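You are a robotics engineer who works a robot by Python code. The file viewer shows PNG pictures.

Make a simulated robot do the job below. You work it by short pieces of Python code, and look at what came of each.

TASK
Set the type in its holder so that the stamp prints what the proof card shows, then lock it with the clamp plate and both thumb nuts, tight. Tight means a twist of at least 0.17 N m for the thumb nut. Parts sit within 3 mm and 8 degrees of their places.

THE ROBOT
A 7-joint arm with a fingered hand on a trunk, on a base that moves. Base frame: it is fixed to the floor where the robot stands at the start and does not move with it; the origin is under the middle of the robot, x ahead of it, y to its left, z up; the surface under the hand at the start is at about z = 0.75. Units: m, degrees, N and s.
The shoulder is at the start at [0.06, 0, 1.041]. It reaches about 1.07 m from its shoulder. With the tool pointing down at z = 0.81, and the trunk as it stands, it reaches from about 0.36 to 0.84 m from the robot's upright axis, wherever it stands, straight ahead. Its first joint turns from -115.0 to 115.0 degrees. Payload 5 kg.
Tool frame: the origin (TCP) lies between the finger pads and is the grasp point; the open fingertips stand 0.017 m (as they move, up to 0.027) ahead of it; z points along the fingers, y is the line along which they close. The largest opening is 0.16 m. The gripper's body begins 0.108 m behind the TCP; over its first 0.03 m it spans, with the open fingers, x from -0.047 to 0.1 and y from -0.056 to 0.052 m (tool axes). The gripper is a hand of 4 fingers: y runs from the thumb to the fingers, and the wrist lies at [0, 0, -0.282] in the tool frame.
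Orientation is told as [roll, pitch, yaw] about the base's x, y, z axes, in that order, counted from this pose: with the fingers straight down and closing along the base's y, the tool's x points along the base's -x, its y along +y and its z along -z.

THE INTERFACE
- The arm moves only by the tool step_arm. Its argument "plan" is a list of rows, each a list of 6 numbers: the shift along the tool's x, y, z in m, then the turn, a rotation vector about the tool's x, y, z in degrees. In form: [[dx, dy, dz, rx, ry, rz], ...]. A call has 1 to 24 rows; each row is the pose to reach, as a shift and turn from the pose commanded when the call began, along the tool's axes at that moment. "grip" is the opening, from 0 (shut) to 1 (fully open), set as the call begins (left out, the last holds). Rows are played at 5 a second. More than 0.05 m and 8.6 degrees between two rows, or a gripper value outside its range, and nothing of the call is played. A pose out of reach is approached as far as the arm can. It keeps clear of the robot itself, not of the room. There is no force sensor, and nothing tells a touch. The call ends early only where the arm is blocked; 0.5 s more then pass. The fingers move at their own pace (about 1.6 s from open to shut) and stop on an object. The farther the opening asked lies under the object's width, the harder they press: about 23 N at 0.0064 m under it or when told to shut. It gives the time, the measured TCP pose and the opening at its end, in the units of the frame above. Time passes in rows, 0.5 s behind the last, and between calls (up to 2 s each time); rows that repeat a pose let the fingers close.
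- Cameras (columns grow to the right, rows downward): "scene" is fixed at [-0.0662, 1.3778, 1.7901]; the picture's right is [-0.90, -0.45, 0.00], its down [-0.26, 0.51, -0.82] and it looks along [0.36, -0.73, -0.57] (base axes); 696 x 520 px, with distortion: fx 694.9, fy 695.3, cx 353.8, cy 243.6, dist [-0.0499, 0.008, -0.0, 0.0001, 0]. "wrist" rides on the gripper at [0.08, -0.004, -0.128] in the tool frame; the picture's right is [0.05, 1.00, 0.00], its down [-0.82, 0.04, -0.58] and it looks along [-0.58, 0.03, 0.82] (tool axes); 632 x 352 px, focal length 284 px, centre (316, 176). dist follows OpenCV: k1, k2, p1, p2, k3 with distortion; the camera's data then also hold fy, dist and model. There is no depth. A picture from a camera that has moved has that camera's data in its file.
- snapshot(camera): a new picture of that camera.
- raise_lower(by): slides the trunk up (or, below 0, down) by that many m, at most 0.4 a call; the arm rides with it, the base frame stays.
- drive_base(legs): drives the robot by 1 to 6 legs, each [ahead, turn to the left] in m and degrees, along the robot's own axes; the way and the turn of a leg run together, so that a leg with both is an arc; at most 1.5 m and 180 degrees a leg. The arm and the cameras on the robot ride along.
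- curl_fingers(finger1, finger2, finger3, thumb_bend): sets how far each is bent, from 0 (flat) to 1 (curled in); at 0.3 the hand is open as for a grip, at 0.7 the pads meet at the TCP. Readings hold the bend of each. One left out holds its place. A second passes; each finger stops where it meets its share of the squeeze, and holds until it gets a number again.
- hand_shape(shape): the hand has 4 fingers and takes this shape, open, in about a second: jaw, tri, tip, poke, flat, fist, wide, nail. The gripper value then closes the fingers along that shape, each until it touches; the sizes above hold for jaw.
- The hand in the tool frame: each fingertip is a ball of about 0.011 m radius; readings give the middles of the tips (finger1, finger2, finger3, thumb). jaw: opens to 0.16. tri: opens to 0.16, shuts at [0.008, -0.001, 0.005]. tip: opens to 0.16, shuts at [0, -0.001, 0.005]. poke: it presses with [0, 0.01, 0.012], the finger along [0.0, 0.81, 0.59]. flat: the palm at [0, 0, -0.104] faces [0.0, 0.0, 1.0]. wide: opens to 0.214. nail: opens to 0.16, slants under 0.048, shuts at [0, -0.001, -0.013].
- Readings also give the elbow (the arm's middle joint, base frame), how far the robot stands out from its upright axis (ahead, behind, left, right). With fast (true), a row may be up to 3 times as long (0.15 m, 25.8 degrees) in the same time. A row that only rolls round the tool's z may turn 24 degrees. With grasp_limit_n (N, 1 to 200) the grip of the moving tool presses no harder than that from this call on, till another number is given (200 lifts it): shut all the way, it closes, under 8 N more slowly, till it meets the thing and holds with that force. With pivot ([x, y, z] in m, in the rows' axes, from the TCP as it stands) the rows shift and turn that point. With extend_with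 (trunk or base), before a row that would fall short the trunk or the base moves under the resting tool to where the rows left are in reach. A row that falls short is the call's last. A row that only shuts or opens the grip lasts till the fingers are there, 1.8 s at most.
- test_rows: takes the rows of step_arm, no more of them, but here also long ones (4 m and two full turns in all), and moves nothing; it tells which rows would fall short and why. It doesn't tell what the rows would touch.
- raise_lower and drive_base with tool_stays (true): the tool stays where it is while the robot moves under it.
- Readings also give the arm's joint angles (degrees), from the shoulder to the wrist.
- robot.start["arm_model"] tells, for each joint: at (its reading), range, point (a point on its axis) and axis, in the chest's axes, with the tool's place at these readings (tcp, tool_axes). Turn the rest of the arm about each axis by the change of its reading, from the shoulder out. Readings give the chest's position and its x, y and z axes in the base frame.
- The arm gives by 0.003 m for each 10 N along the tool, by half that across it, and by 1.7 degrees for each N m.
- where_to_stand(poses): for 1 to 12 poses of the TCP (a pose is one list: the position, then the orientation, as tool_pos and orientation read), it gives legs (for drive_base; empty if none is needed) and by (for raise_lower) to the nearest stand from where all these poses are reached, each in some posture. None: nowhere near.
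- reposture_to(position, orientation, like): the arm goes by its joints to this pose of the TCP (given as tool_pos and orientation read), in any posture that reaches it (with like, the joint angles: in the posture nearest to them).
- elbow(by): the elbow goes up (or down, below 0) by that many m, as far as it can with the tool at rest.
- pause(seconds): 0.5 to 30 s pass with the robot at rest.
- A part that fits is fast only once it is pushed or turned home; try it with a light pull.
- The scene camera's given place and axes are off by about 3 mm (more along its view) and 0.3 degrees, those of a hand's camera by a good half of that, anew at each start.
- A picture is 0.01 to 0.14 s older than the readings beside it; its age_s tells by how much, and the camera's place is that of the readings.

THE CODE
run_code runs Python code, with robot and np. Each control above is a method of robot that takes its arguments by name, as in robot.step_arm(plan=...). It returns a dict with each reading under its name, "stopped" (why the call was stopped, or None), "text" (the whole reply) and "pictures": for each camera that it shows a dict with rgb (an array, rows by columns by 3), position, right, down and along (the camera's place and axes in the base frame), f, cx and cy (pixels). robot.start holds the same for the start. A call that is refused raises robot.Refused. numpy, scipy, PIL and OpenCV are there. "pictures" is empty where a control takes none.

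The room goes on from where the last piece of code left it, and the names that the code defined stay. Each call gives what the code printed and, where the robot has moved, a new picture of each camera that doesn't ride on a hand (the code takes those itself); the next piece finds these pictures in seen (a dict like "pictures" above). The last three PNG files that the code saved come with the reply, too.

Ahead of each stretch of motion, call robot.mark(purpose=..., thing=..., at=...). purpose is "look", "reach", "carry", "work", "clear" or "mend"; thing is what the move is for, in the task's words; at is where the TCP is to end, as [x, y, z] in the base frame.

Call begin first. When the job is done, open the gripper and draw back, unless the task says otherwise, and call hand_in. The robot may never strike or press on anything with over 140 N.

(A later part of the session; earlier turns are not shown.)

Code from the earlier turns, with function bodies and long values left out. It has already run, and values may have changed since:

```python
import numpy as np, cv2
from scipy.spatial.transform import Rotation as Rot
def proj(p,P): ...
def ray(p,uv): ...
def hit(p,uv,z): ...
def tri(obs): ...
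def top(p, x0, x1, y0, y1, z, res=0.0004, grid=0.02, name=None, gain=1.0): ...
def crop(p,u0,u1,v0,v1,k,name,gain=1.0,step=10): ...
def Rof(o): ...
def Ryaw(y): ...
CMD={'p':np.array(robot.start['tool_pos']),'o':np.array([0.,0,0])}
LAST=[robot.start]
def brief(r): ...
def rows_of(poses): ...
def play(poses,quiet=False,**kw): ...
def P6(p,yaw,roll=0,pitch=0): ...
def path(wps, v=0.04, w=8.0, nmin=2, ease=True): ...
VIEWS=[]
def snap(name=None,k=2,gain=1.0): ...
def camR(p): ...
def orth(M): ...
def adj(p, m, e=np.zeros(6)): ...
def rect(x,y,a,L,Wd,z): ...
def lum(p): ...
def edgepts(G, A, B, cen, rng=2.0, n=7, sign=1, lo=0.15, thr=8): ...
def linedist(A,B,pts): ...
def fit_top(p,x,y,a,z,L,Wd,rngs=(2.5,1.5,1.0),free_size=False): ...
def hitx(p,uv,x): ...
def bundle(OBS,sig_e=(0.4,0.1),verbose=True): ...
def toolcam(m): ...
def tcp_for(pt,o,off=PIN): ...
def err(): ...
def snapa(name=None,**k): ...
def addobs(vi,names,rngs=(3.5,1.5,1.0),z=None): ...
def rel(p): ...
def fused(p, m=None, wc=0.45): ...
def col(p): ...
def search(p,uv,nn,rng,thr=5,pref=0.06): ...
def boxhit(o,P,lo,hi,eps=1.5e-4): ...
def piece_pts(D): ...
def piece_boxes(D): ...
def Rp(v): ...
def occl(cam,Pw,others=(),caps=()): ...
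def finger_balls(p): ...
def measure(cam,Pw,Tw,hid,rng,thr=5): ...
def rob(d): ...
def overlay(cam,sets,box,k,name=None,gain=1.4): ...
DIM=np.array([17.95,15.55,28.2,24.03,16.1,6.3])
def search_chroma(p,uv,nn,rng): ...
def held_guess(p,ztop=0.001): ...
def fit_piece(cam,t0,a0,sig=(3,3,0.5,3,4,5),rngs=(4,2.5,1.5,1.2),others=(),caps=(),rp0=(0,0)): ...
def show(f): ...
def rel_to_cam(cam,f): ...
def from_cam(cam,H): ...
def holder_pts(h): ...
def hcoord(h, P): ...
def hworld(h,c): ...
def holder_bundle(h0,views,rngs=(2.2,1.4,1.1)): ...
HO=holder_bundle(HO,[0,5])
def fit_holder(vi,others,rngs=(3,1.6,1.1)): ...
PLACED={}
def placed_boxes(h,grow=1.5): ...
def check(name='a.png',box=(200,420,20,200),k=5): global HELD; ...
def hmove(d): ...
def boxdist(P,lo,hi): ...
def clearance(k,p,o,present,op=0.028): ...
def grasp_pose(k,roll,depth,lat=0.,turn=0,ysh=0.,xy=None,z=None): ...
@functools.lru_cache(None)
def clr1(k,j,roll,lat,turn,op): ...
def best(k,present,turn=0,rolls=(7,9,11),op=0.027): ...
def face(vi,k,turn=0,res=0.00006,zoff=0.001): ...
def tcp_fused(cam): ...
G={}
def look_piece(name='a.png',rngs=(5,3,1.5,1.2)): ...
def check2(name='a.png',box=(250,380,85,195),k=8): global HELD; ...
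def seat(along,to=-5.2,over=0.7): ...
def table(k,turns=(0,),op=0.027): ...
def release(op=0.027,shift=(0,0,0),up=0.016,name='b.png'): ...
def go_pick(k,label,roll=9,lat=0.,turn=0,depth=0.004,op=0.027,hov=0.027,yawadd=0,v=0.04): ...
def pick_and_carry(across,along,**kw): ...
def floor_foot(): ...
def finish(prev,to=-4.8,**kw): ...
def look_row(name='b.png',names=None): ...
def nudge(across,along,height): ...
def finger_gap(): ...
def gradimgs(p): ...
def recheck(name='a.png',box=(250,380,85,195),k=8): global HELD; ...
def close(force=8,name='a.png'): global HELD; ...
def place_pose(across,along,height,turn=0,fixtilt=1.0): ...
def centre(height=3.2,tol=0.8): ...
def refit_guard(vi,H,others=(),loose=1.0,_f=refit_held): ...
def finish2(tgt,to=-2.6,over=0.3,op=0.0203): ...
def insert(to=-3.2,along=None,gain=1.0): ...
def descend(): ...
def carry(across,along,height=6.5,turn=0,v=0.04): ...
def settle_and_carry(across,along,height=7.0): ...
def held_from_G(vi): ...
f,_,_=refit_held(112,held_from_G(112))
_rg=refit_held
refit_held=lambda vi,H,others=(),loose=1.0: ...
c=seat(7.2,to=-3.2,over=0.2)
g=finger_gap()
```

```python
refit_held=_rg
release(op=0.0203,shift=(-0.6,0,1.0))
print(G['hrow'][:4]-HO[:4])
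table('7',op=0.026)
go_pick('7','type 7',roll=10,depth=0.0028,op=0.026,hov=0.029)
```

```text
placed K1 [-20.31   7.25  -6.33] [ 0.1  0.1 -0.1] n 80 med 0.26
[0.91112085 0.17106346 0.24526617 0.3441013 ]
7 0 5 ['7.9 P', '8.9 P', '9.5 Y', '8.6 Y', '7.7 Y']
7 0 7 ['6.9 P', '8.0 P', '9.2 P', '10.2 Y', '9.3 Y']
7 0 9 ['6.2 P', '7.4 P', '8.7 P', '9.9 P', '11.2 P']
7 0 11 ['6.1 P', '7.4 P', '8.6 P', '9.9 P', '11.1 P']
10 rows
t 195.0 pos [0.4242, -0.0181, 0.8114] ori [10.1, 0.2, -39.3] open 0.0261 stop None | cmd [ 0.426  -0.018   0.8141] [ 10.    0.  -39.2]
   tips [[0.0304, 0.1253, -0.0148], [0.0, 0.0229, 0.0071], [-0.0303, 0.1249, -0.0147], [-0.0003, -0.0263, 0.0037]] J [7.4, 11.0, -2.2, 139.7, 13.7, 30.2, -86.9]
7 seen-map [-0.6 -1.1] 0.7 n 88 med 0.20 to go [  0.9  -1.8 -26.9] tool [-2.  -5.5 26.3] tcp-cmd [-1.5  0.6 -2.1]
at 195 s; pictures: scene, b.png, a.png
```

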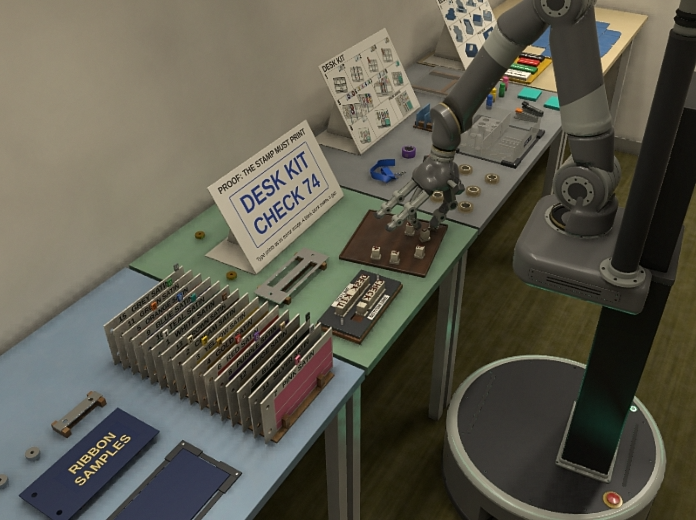

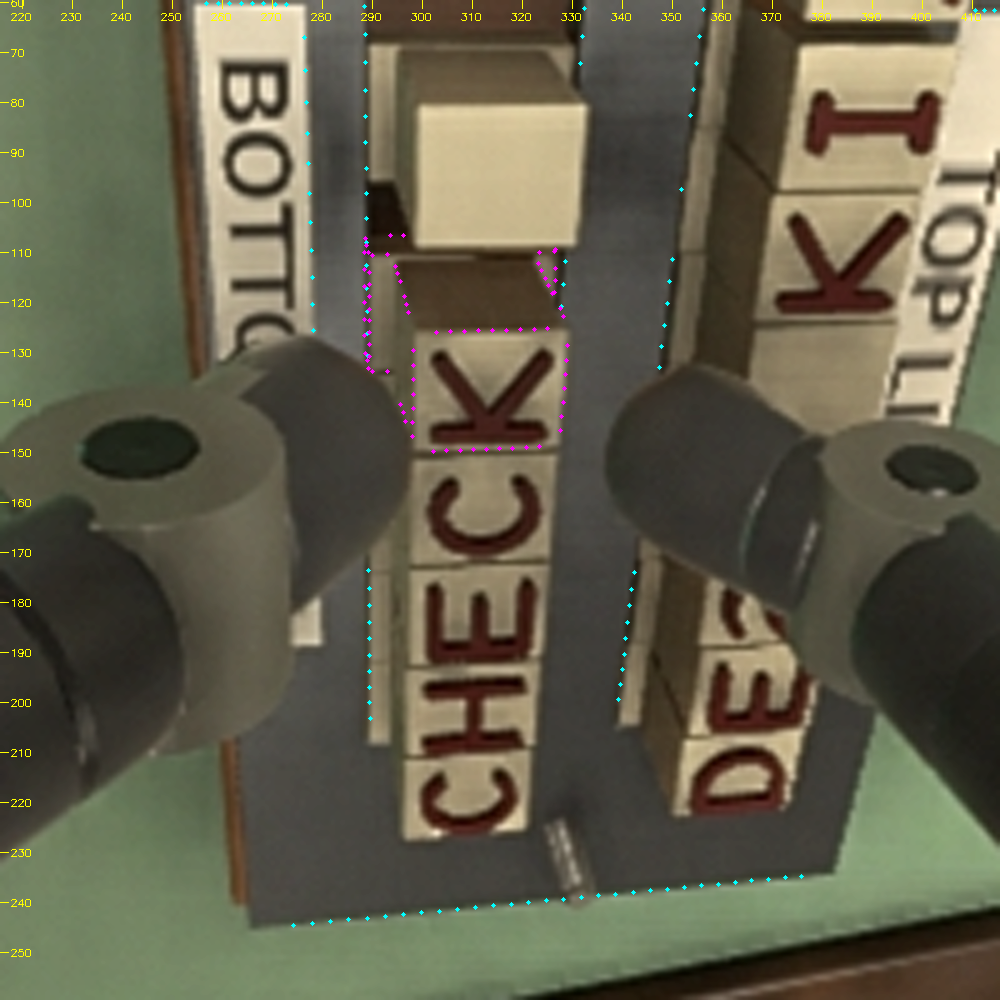

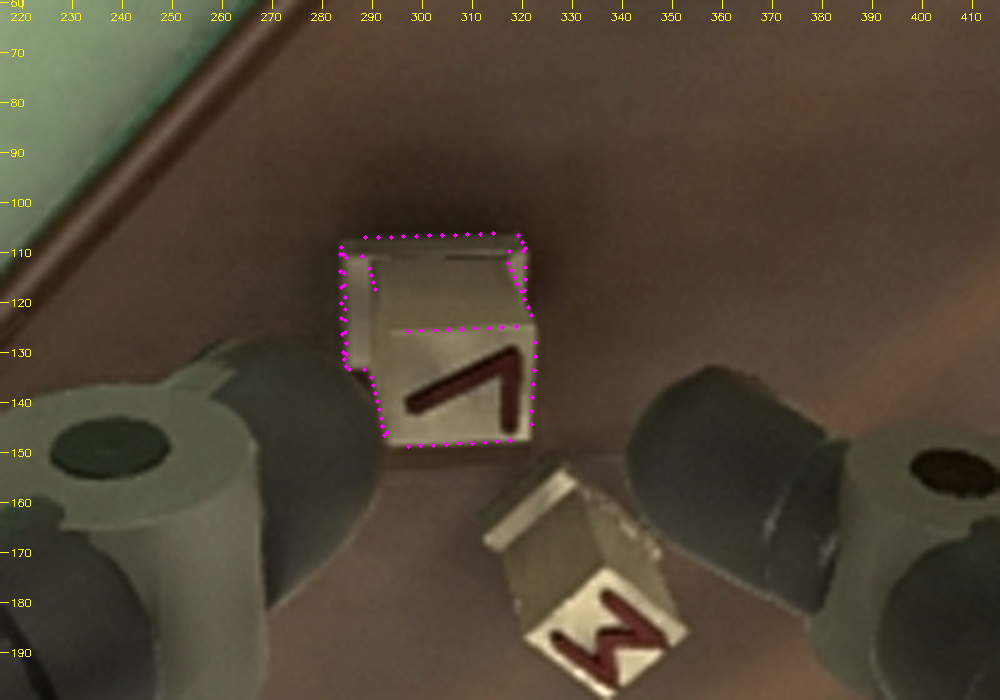

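```python
c=pick_and_carry(-20.05,53.0,height=7.0)
if c is not None: print(finger_gap(),floor_foot())
```

```text
7 seen-map [-0.8 -0.9] -0.3 n 80 med 0.10 to go [-0.4 -0.2 -1.8] tool [ 0.2 -0.7  1.7] tcp-cmd [-0.4  1.1  0.3]
7 seen-map [-0.8 -0.9] -0.4 n 78 med 0.11 to go [-0.4 -0.2 -1.8] tool [ 0.2 -0.7  1.7] tcp-cmd [-0.4  1.1  0.3]
off target
at 196 s; pictures: scene, a.png
```

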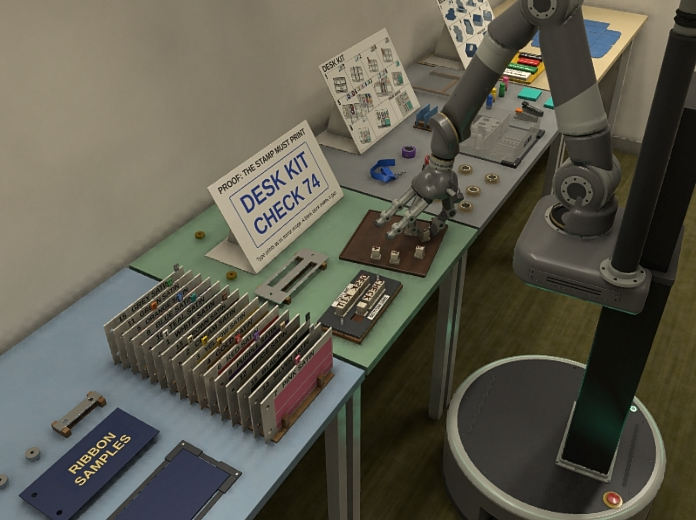

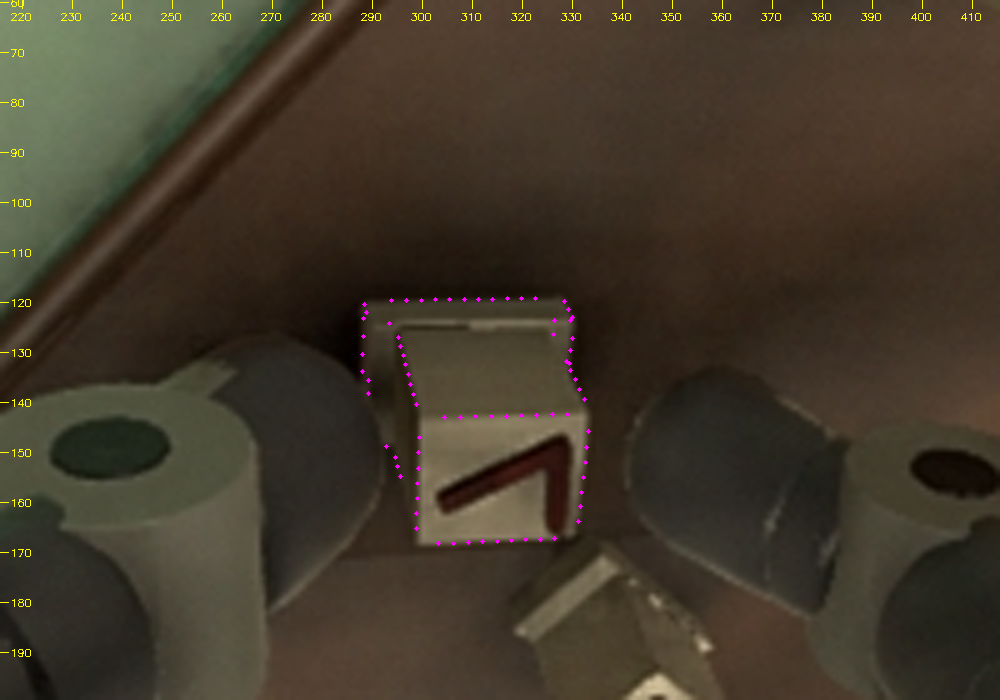

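```python
settle_and_carry(-20.05,53.0)
```

```text
7 seen-map [ 0.2 -0.8] -0.2 n 85 med 0.18 to go [ 0.5  0.1 -1.3] tool [-0.3  0.2  1.3] tcp-cmd [-0.1  1.   0.9]
t 197.8 pos [0.4253, -0.0189, 0.7862] ori [10.0, 0.3, -38.9] open 0.0149 stop None | cmd [ 0.4257 -0.0199  0.7855] [ 10.    0.  -38.8]
   tips [[0.0302, 0.1151, -0.0055], [0.0002, 0.0165, 0.0058], [-0.03, 0.1153, -0.0073], [-0.0007, -0.0195, 0.0043]] J [9.2, 15.2, -0.5, 140.0, 18.1, 25.3, -89.8]
held top [426.  -18.8 785.5] foot [426.7 -18.1 757.3] e [-0.2 -2.  50.8] n 54 med 0.20 foot in tool [-0.7 -3.6 28.4] finger depth 2.1
14 rows [ 12.1   0.5 -91.1]
t 201.0 pos [0.4372, 0.3449, 0.8072] ori [12.3, 0.7, -91.0] open 0.0144 stop None | cmd [0.4385 0.3445 0.8083] [ 12.1   0.5 -91.1]
   tips [[0.0301, 0.0951, 0.0035], [0.0002, 0.0165, 0.0058], [-0.0297, 0.0954, 0.0053], [-0.0007, -0.0195, 0.0043]] J [-53.3, 25.4, -7.0, 118.1, -20.6, 32.9, 50.2]
view 122 foot [-22.43  53.01   6.84] (prior [-21.88  52.73   6.91] ) top [-24.16  52.55  34.98] e [ 0.9 -3.5 -0.3] med -1.47 holder [-0.15 -0.04 -0.03  0.35] tcp-cmd [-1.19  0.39 -1.42]
(np.float64(11.17), array([-6.8, 53.2, 33.4])) -4.783684865595092
at 201 s; pictures: scene, b.png, a.png
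```

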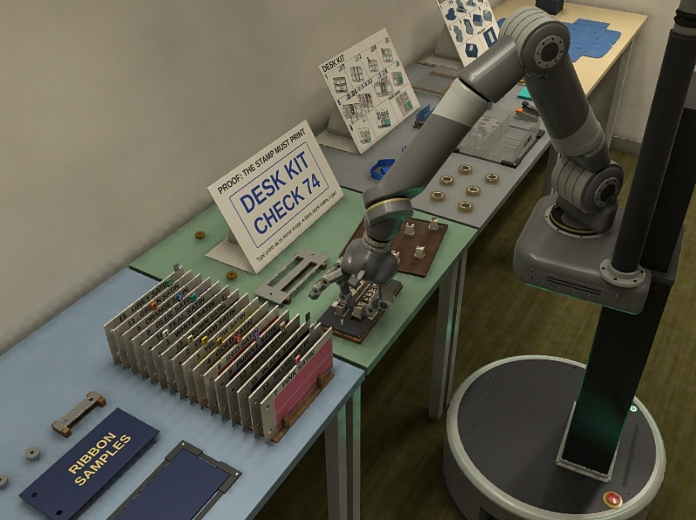

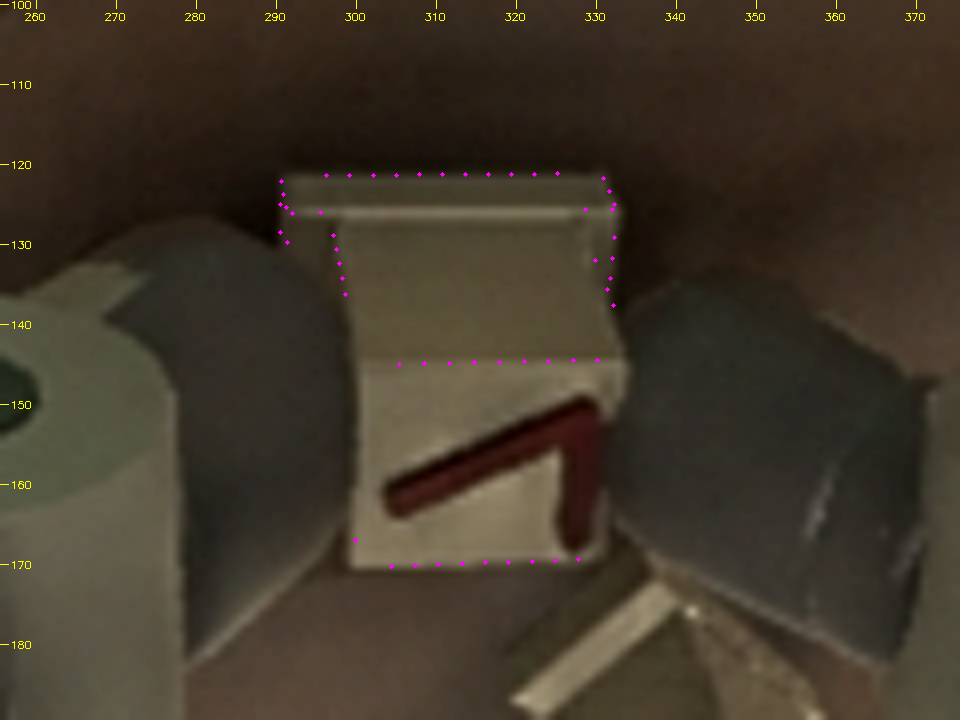

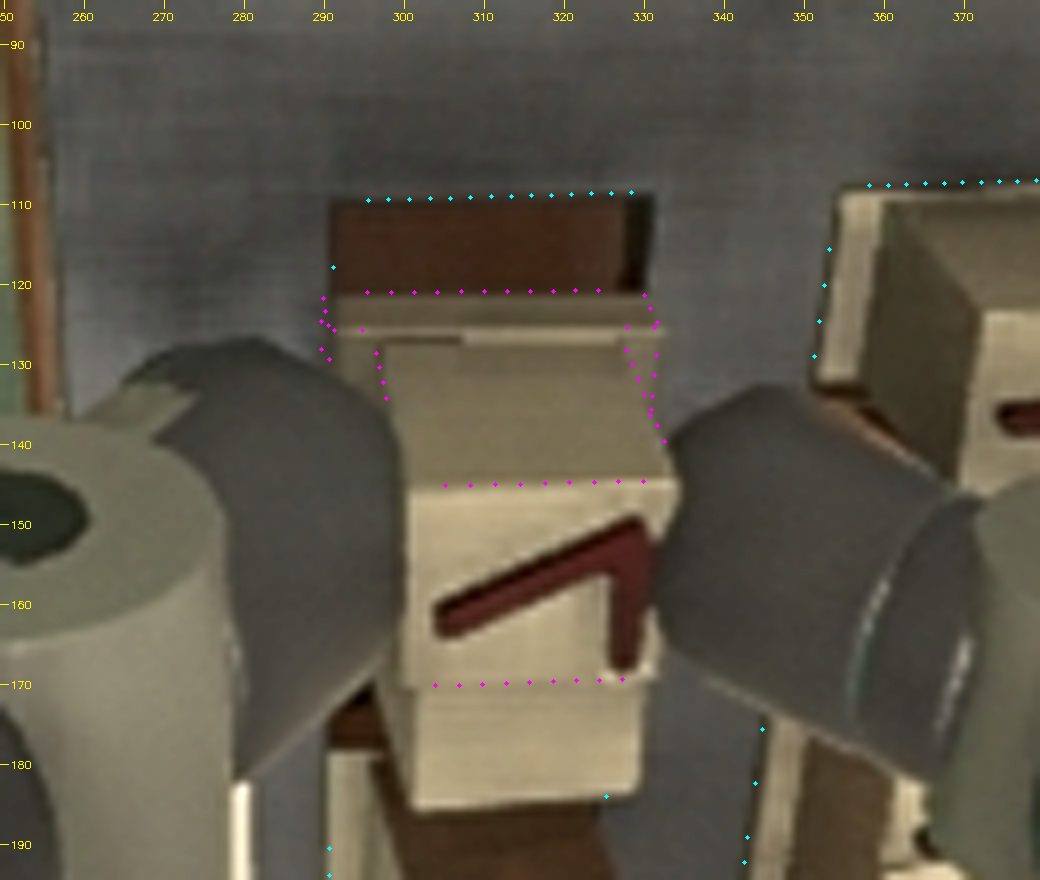

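```python
HELD=held_from_G(len(VIEWS)-1)
refit_held=lambda vi,H,others=(),loose=1.0:_rg(vi,H,others,0.4)
recheck(name='b.png')
c=G['c'];c=nudge(c[0]+0.5*(G['across']-c[0]),53.0,3.2)
```

```text
foot [-22.32  52.95   6.84] top [-24.17  52.58  34.98] e [ 0.8 -3.8  0. ] -1.4578290074425582
view 123 foot [-19.9   52.29   3.37] (prior [-20.32  52.4    3.35] ) top [-21.84  52.15  31.5 ] e [ 0.3 -4.   0. ] med -1.52 holder [ 0.74  0.04  0.01 -0.3 ] tcp-cmd [-0.59  0.1  -0.83]
at 202 s; pictures: scene, b.png, a.png
```

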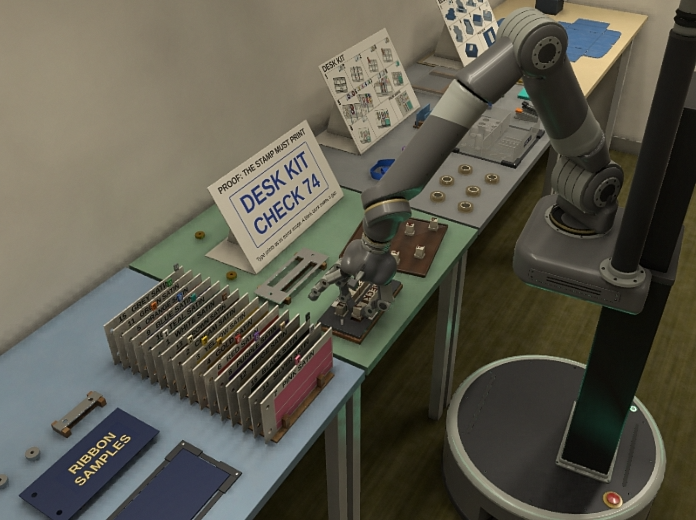

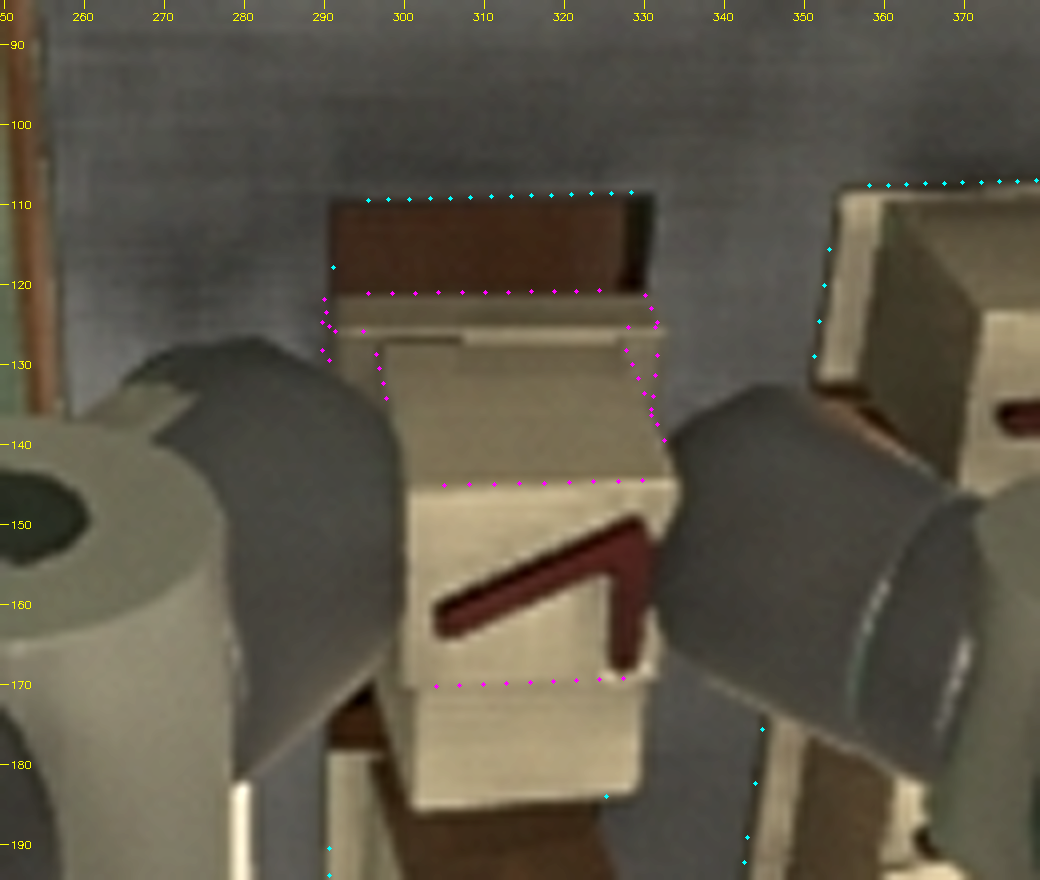

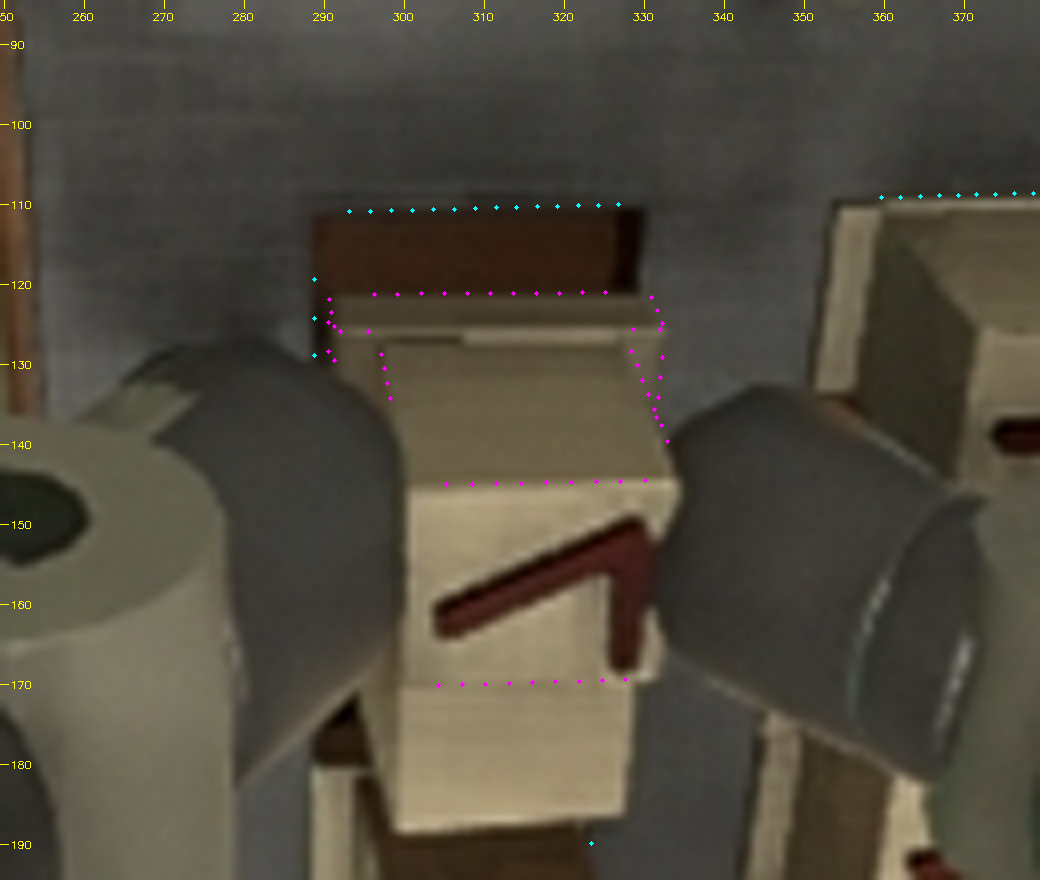

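```python
G['across']=-20.25
if insert(to=-2.6):
    print(finger_gap())
    c=G['c'];p0=CMD['p'].copy();o=CMD['o'];tgt=PLACED['K1'][1]+32;dy=tgt-c[1]-0.3;dz=min(0,-3.1-c[2]);dx=np.clip(-20.1-c[0],-.5,.5)*0.6
    PLACED['B2']=(-20.1,PLACED['K1'][1]+16)
    play([np.r_[p0+hmove([dx,dy*f_,dz*min(1,f_*2)]),o] for f_ in (0.2,0.45,0.7,0.9,1.0)],quiet=True);c=check2();print(finger_gap())
```

```text
view 124 foot [-19.95  53.    -2.35] (prior [-19.94  53.16  -2.39] ) top [-21.81  52.89  25.78] e [ 0.2 -3.8  0. ] med -1.85 holder [-0.01 -0.17  0.02 -0.02] tcp-cmd [-0.27  1.61 -0.63]
inside
(np.float64(3.87), array([-4.6, 53.6, 24. ]))
view 125 foot [-20.05  38.76  -2.81] (prior [-20.24  38.17  -2.8 ] ) top [-22.12  38.09  25.3 ] e [ 1.4 -4.2  0.1] med -1.64 holder [ 0.31 -0.94  0.16  0.19] tcp-cmd [-0.67  0.18 -0.8 ]
(np.float64(3.91), array([-5. , 38.7, 23.6]))
at 204 s; pictures: scene, a.png
```

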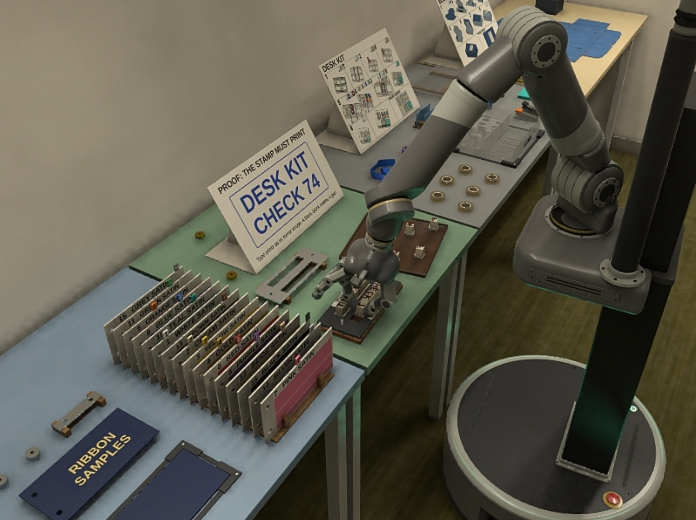

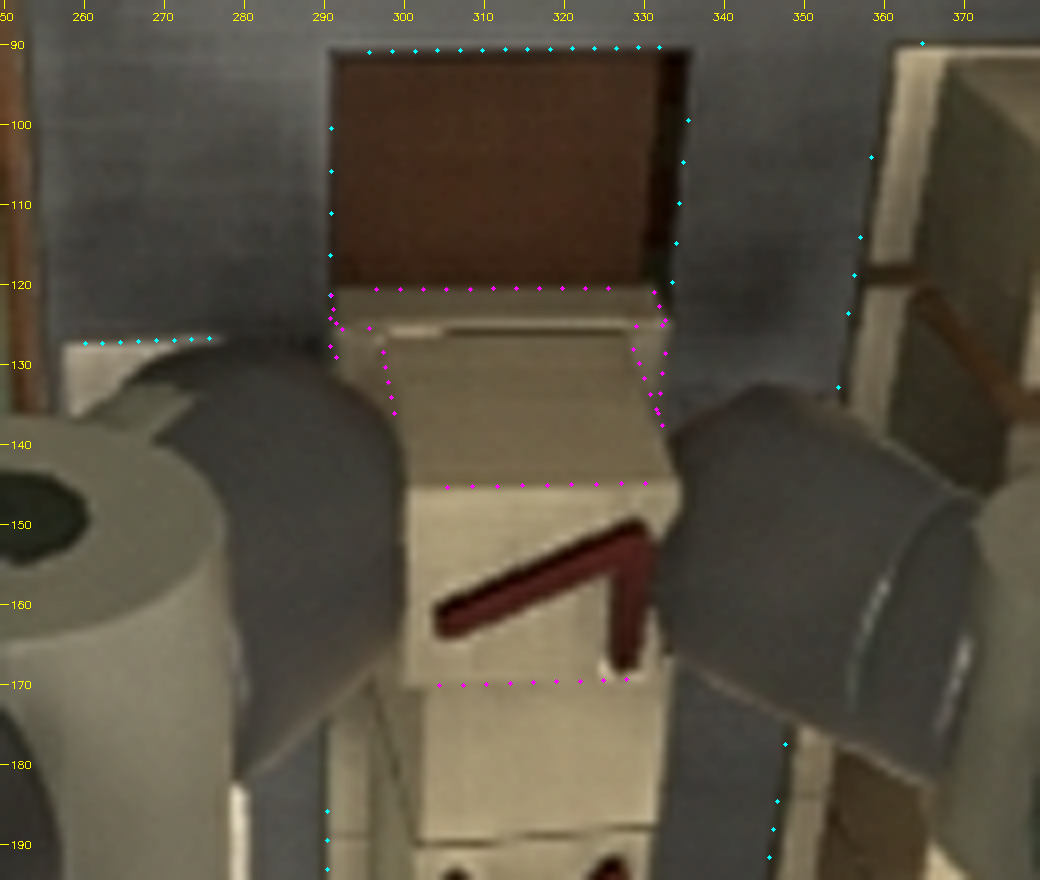

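```python
PLACED['7']=(-20.05,38.9)
release(op=0.0203,shift=(0,0,0))
table('4',op=0.026)
```

```text
placed 7 [-19.72  39.07  -6.31] [-0.2  0.1  0.6] n 70 med 0.22
4 0 5 ['-4.9 F', '-4.9 F', '-4.9 F', '-4.9 F', '-4.6 F']
4 0 7 ['-1.9 F', '-1.9 F', '-1.9 F', '-1.9 F', '-1.7 F']
4 0 9 ['0.3 Y', '0.4 Y', '0.5 Y', '0.8 Y', '1.2 Y']
4 0 11 ['0.8 Y', '0.9 Y', '1.1 Y', '1.3 Y', '1.7 Y']
at 206 s; pictures: scene, b.png
```

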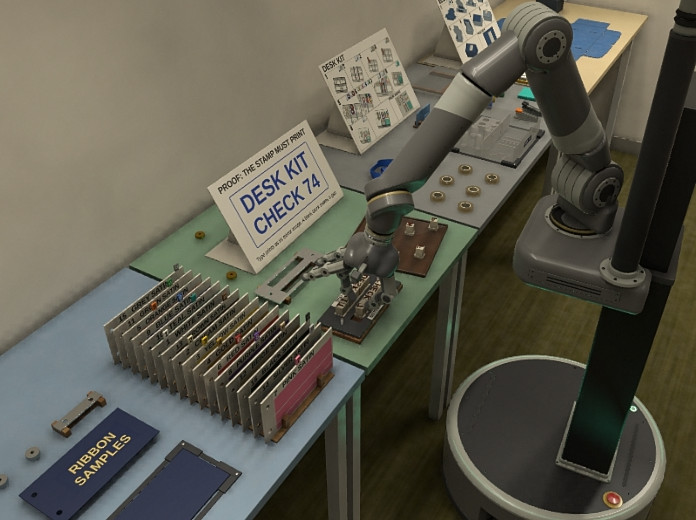

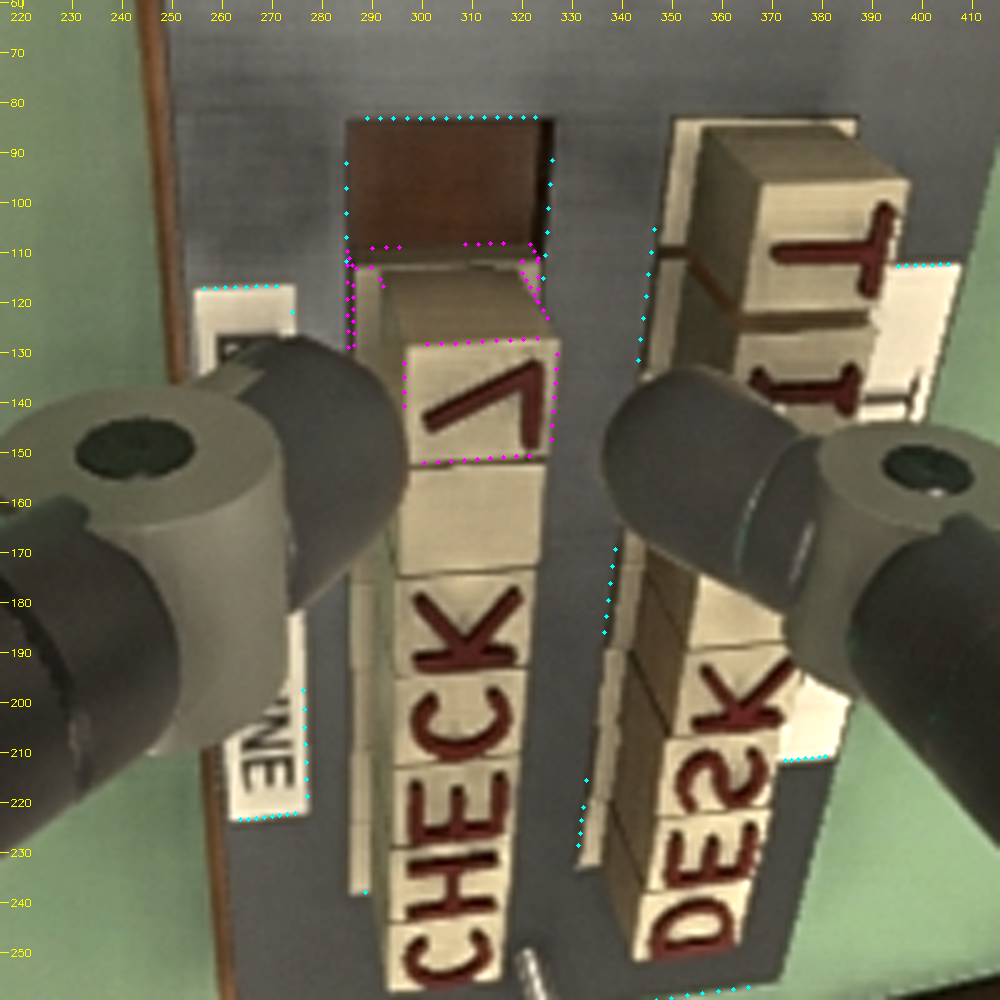

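```python
go_pick('4','type 4',roll=10,lat=0.001,depth=0.003,op=0.025,hov=0.029)
```

```text
21 rows
t 210.7 pos [0.5076, 0.11, 0.8136] ori [10.1, 0.1, 107.0] open 0.0242 stop None | cmd [0.5066 0.1089 0.8139] [  10.     0.  -252.7]
   tips [[0.0296, 0.1243, -0.0148], [-0.0001, 0.0229, 0.0074], [-0.0305, 0.1256, -0.0147], [-0.0008, -0.0254, 0.0043]] J [-46.9, 35.3, -40.8, 110.1, 8.1, 64.7, 137.9]
4 seen-map [ 0.3 -0.4] 0.2 n 95 med 0.19 to go [ -0.4  -1.9 -29.6] tool [ 1.7 -4.3 29.3] tcp-cmd [0.7 1.5 0.6]
at 211 s; pictures: scene, a.png
```

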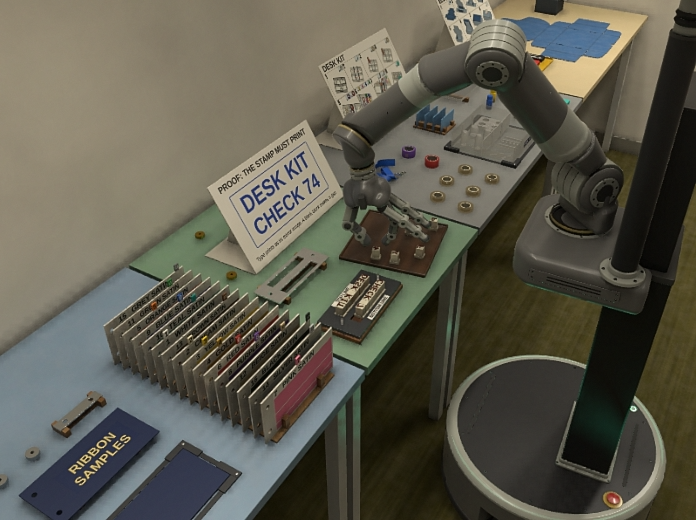

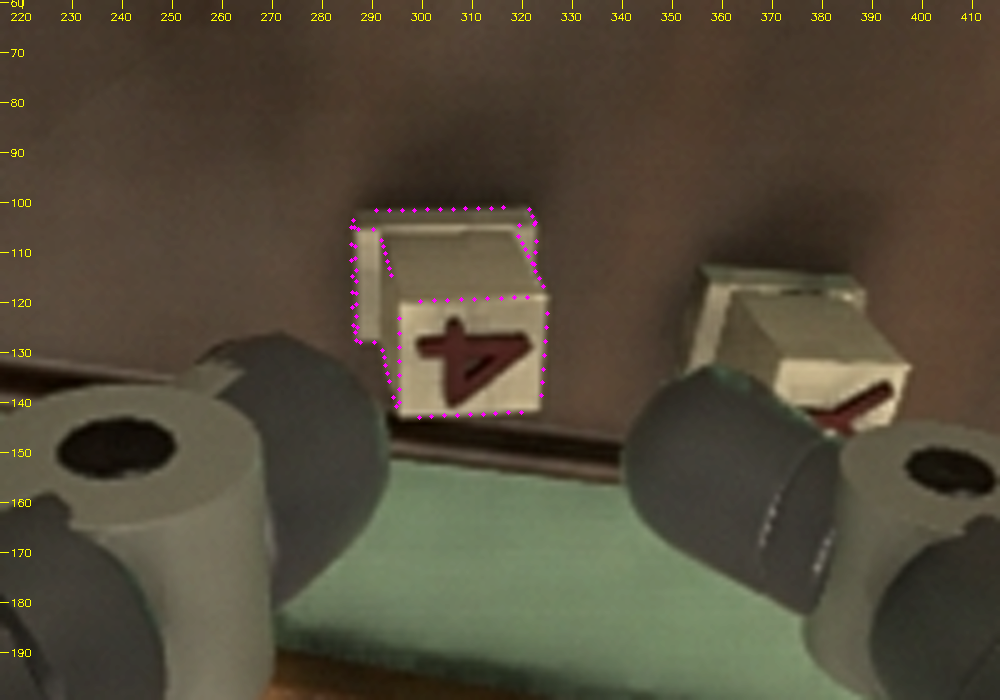

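```python
G['goal'][2]-=0.0004
c=pick_and_carry(-19.5,58.0,height=7.0)
if c is not None: print(finger_gap(),floor_foot())
```

```text
4 seen-map [ 0.  -1.5] -0.3 n 79 med 0.21 to go [-1.3 -0.6  0.5] tool [ 0.2  1.5 -0.2] tcp-cmd [ 1.2  0.6 -1. ]
t 213.0 pos [0.5083, 0.1065, 0.7839] ori [10.0, 0.2, 107.2] open 0.0153 stop None | cmd [0.5067 0.1075 0.7855] [  10.     0.  -252.6]
   tips [[0.0297, 0.1132, -0.0049], [0.0002, 0.0156, 0.0061], [-0.0296, 0.1133, -0.0043], [-0.0001, -0.0206, 0.0043]] J [-45.3, 38.5, -39.1, 110.4, 11.6, 61.1, 137.1]
held top [507.8 109.3 785.4] foot [506.7 109.1 757.2] e [ -0.2  -2.2 196.7] n 50 med 0.28 foot in tool [-1.4 -3.8 26.7] finger depth 3.8
24 rows [ 11.7   0.4 -90.9]
t 218.2 pos [0.4401, 0.349, 0.8065] ori [12.0, 0.2, -91.2] open 0.0147 stop None | cmd [0.4399 0.3503 0.8067] [ 11.7   0.4 -90.9]
   tips [[0.0305, 0.0952, 0.0044], [0.0002, 0.0156, 0.0061], [-0.0294, 0.0949, 0.0047], [-0.0002, -0.0204, 0.004]] J [-53.4, 26.1, -6.9, 116.8, -20.2, 34.3, 49.5]
view 130 foot [-21.32  56.04   8.18] (prior [-21.61  56.22   8.11] ) top [-23.25  56.28  36.31] e [-0.5 -3.9 -0.2] med -1.69 holder [ 1.16 -1.05 -0.11  0.28] tcp-cmd [-1.07 -0.29 -0.46]
(np.float64(10.07), array([-5.8, 57.6, 32.9])) -3.1464402211572633
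at 218 s; pictures: scene, b.png, a.png
```

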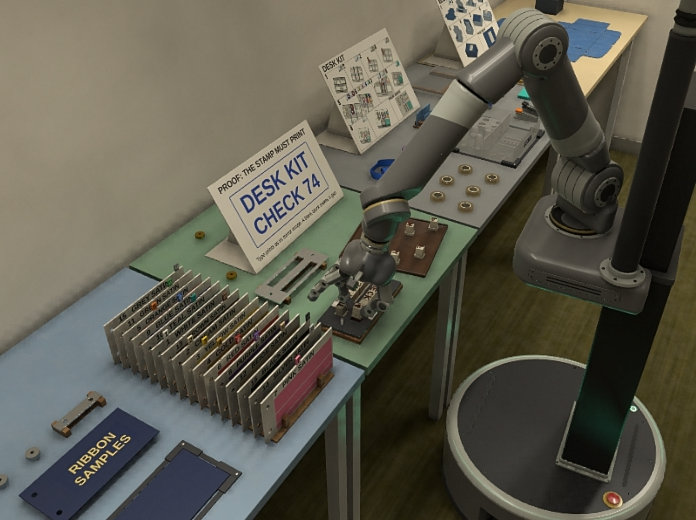

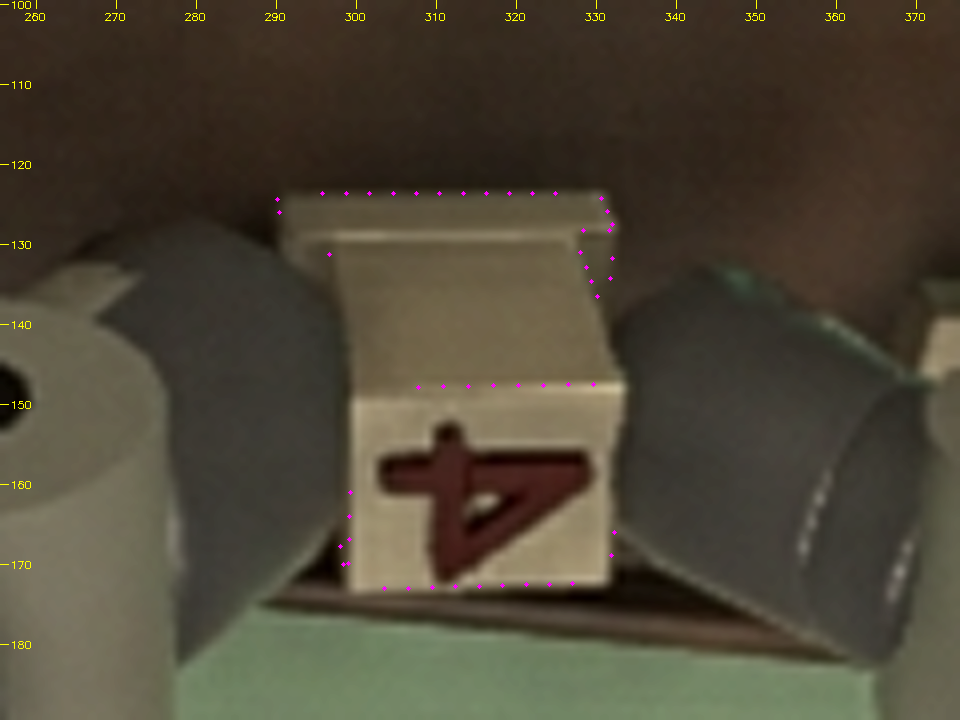

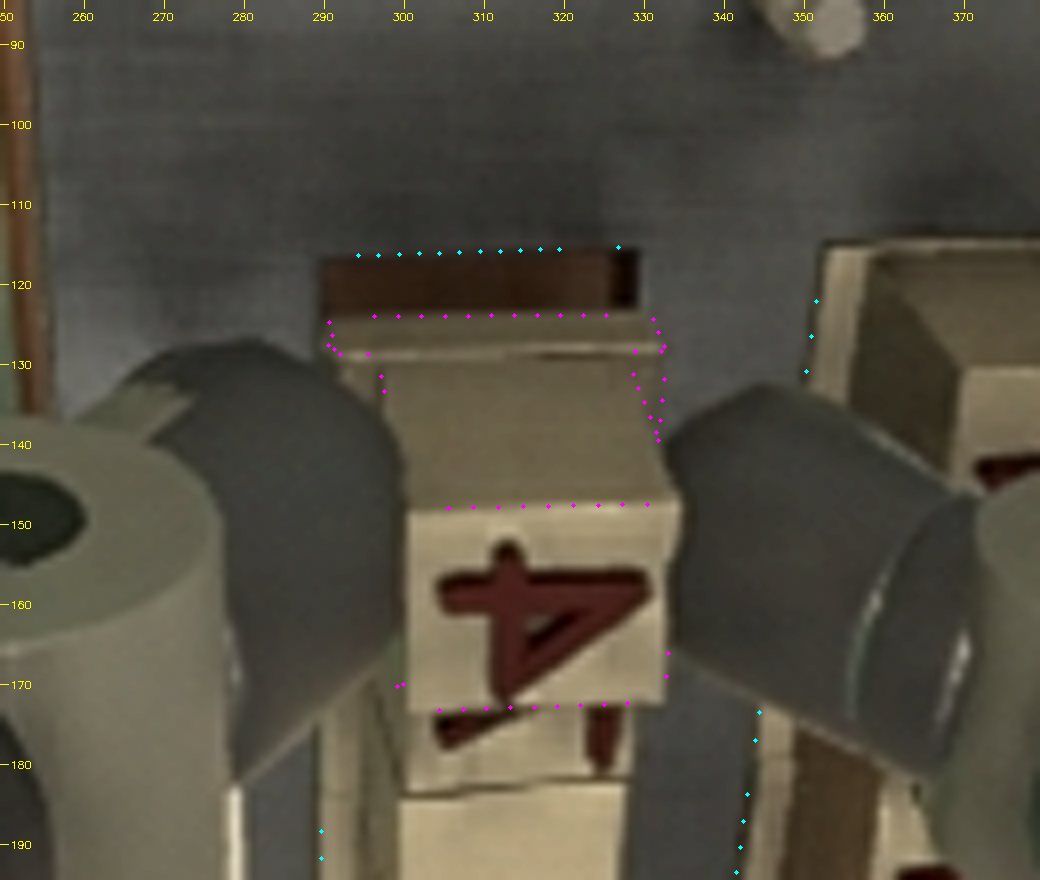

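```python
G['across']=-20.1
c=G['c'];c=nudge(c[0]+0.4*(G['across']-c[0]),56.0,3.0)
```

```text
view 131 foot [-20.56  57.44   3.1 ] (prior [-20.25  57.17   3.15] ) top [-22.15  57.41  31.26] e [ 0.  -3.2  0.5] med -1.79 holder [ 0.17  0.3  -0.03  0.89] tcp-cmd [-0.69  0.64 -0.38]
at 219 s; pictures: scene, a.png
```

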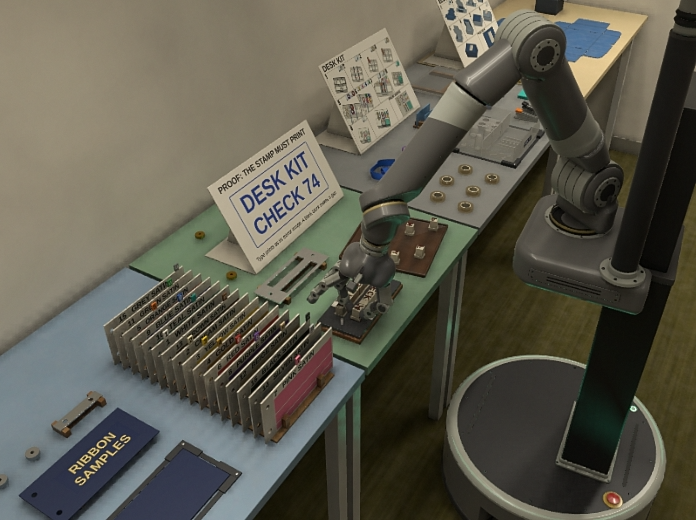

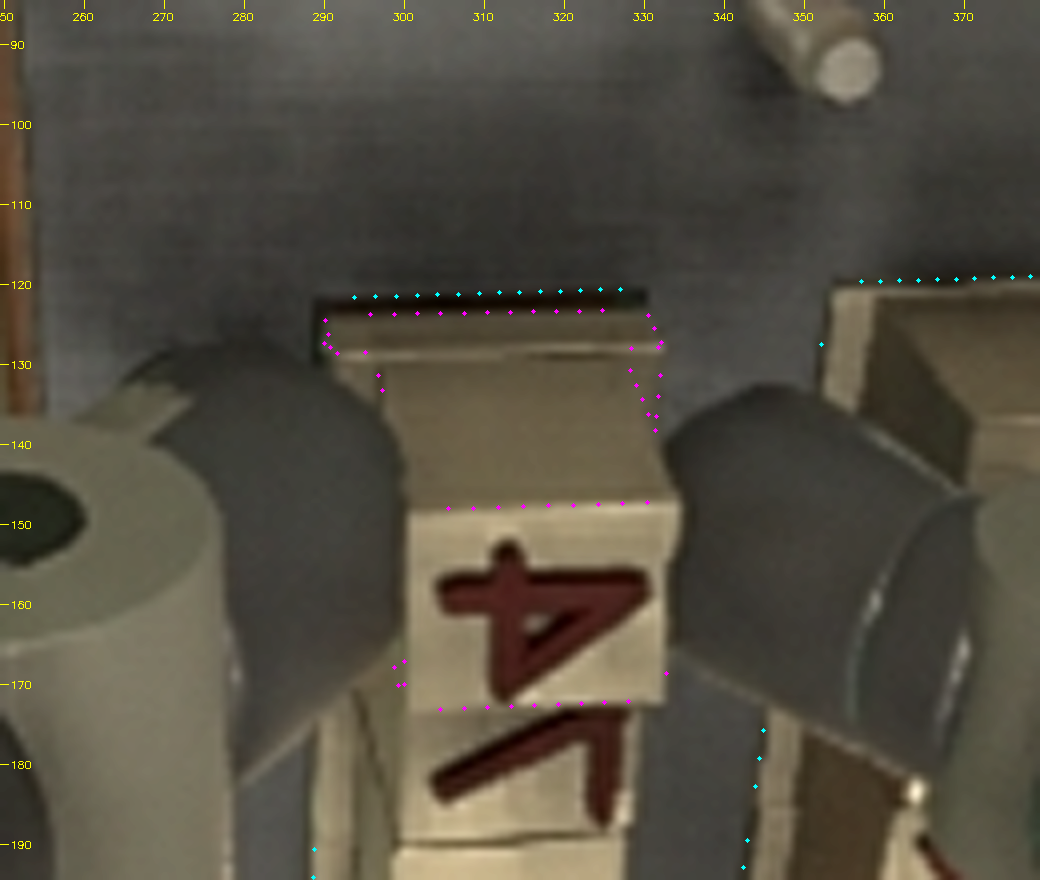

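```python
G['c']=np.array([-20.25,57.3,3.1])
ok=insert(to=-2.4,along=55.7);print(finger_gap())
```

```text
view 132 foot [-20.11  55.13  -3.12] (prior [-20.19  55.59  -3.16] ) top [-21.59  55.55  25.03] e [-0.9 -3.   0.8] med -1.63 holder [ 0.44  0.08 -0.17  0.63] tcp-cmd [-0.91  0.61 -0.62]
inside
(np.float64(2.25), array([-4.4, 57. , 21.6]))
at 220 s; pictures: scene, a.png
```

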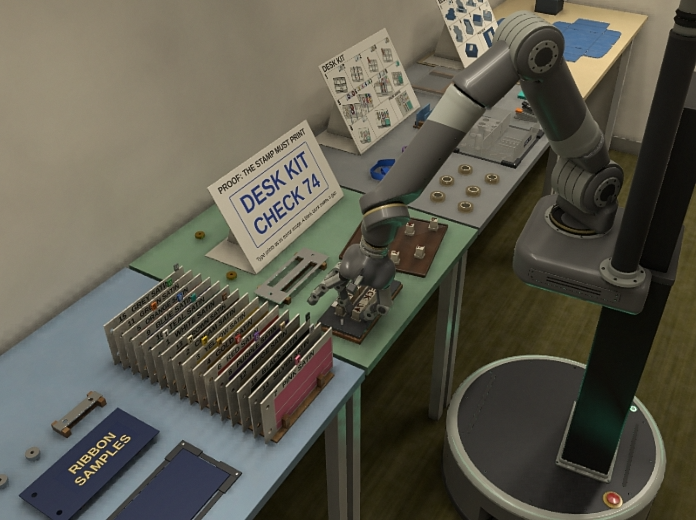

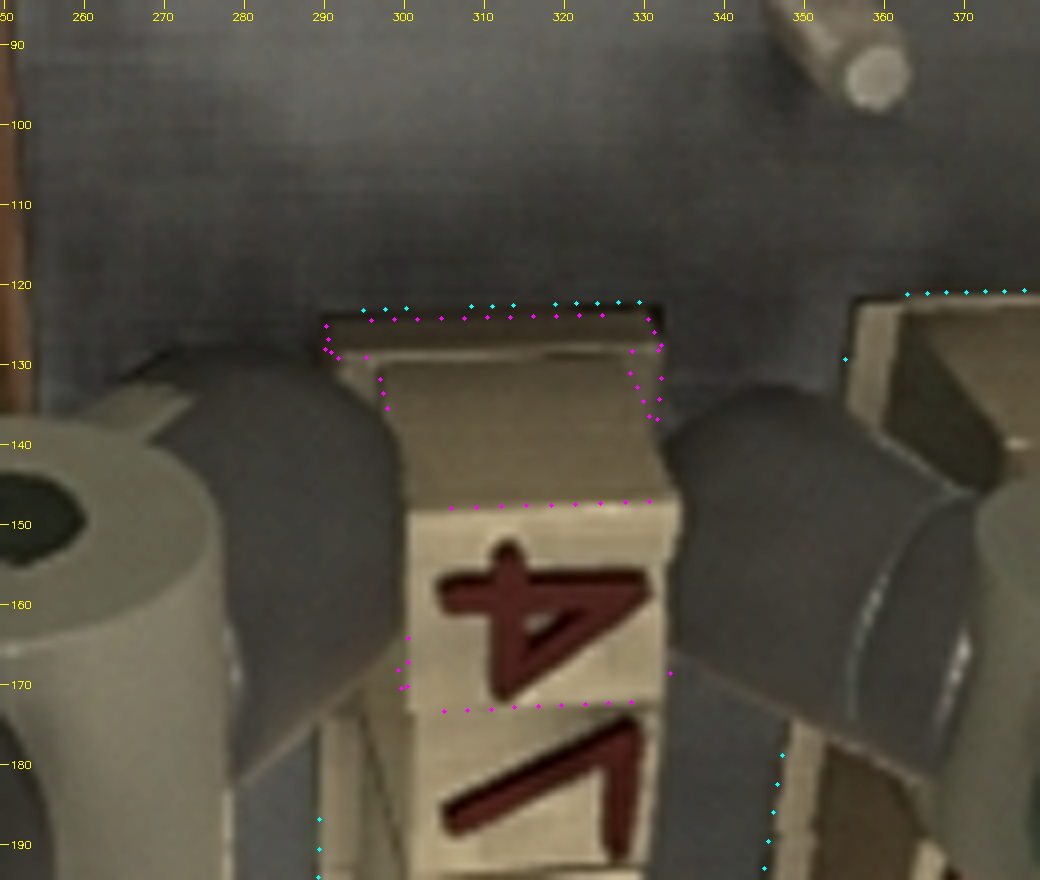

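```python
PLACED['4']=(-20.1,55.5)
p0=CMD['p']+hmove([-0.7,0,0.6]);o0=CMD['o'].copy()
end=np.r_[0.475,0.345,0.865,3,0,-92]
robot.mark(purpose='clear',thing='type 4',at=[float(x) for x in end[:3]])
pl=[np.r_[p0+[0,0,z],o0] for z in (0,0,0.005,0.015)]+[np.r_[p0+[0.003,0,0.035],10,0.3,-91],np.r_[0.46,0.347,0.853,6,0.1,-91.6],end]
play(pl,grip=0.0203/0.16)
W=snap('w.png',gain=1.3);vi=len(VIEWS)-1;col(VIEWS[vi]);cam=fused(VIEWS[vi])
top(cam,0.40,0.52,0.20,0.40,0.7935,res=0.00016,name='a.png',gain=1.3,grid=0.01)
```

```text
t 222.4 pos [0.4755, 0.3448, 0.8638] ori [2.8, 0.1, -92.1] open 0.0214 stop None | cmd [0.475 0.345 0.865] [  3.   0. -92.]
   tips [[0.0301, 0.1236, -0.0131], [0.0001, 0.0201, 0.0058], [-0.0299, 0.1266, -0.0149], [0.0, -0.0239, 0.0043]] J [-42.4, 26.0, -2.0, 104.7, -16.0, 55.2, 28.9]
at 222 s; pictures: scene, w.png, a.png
```

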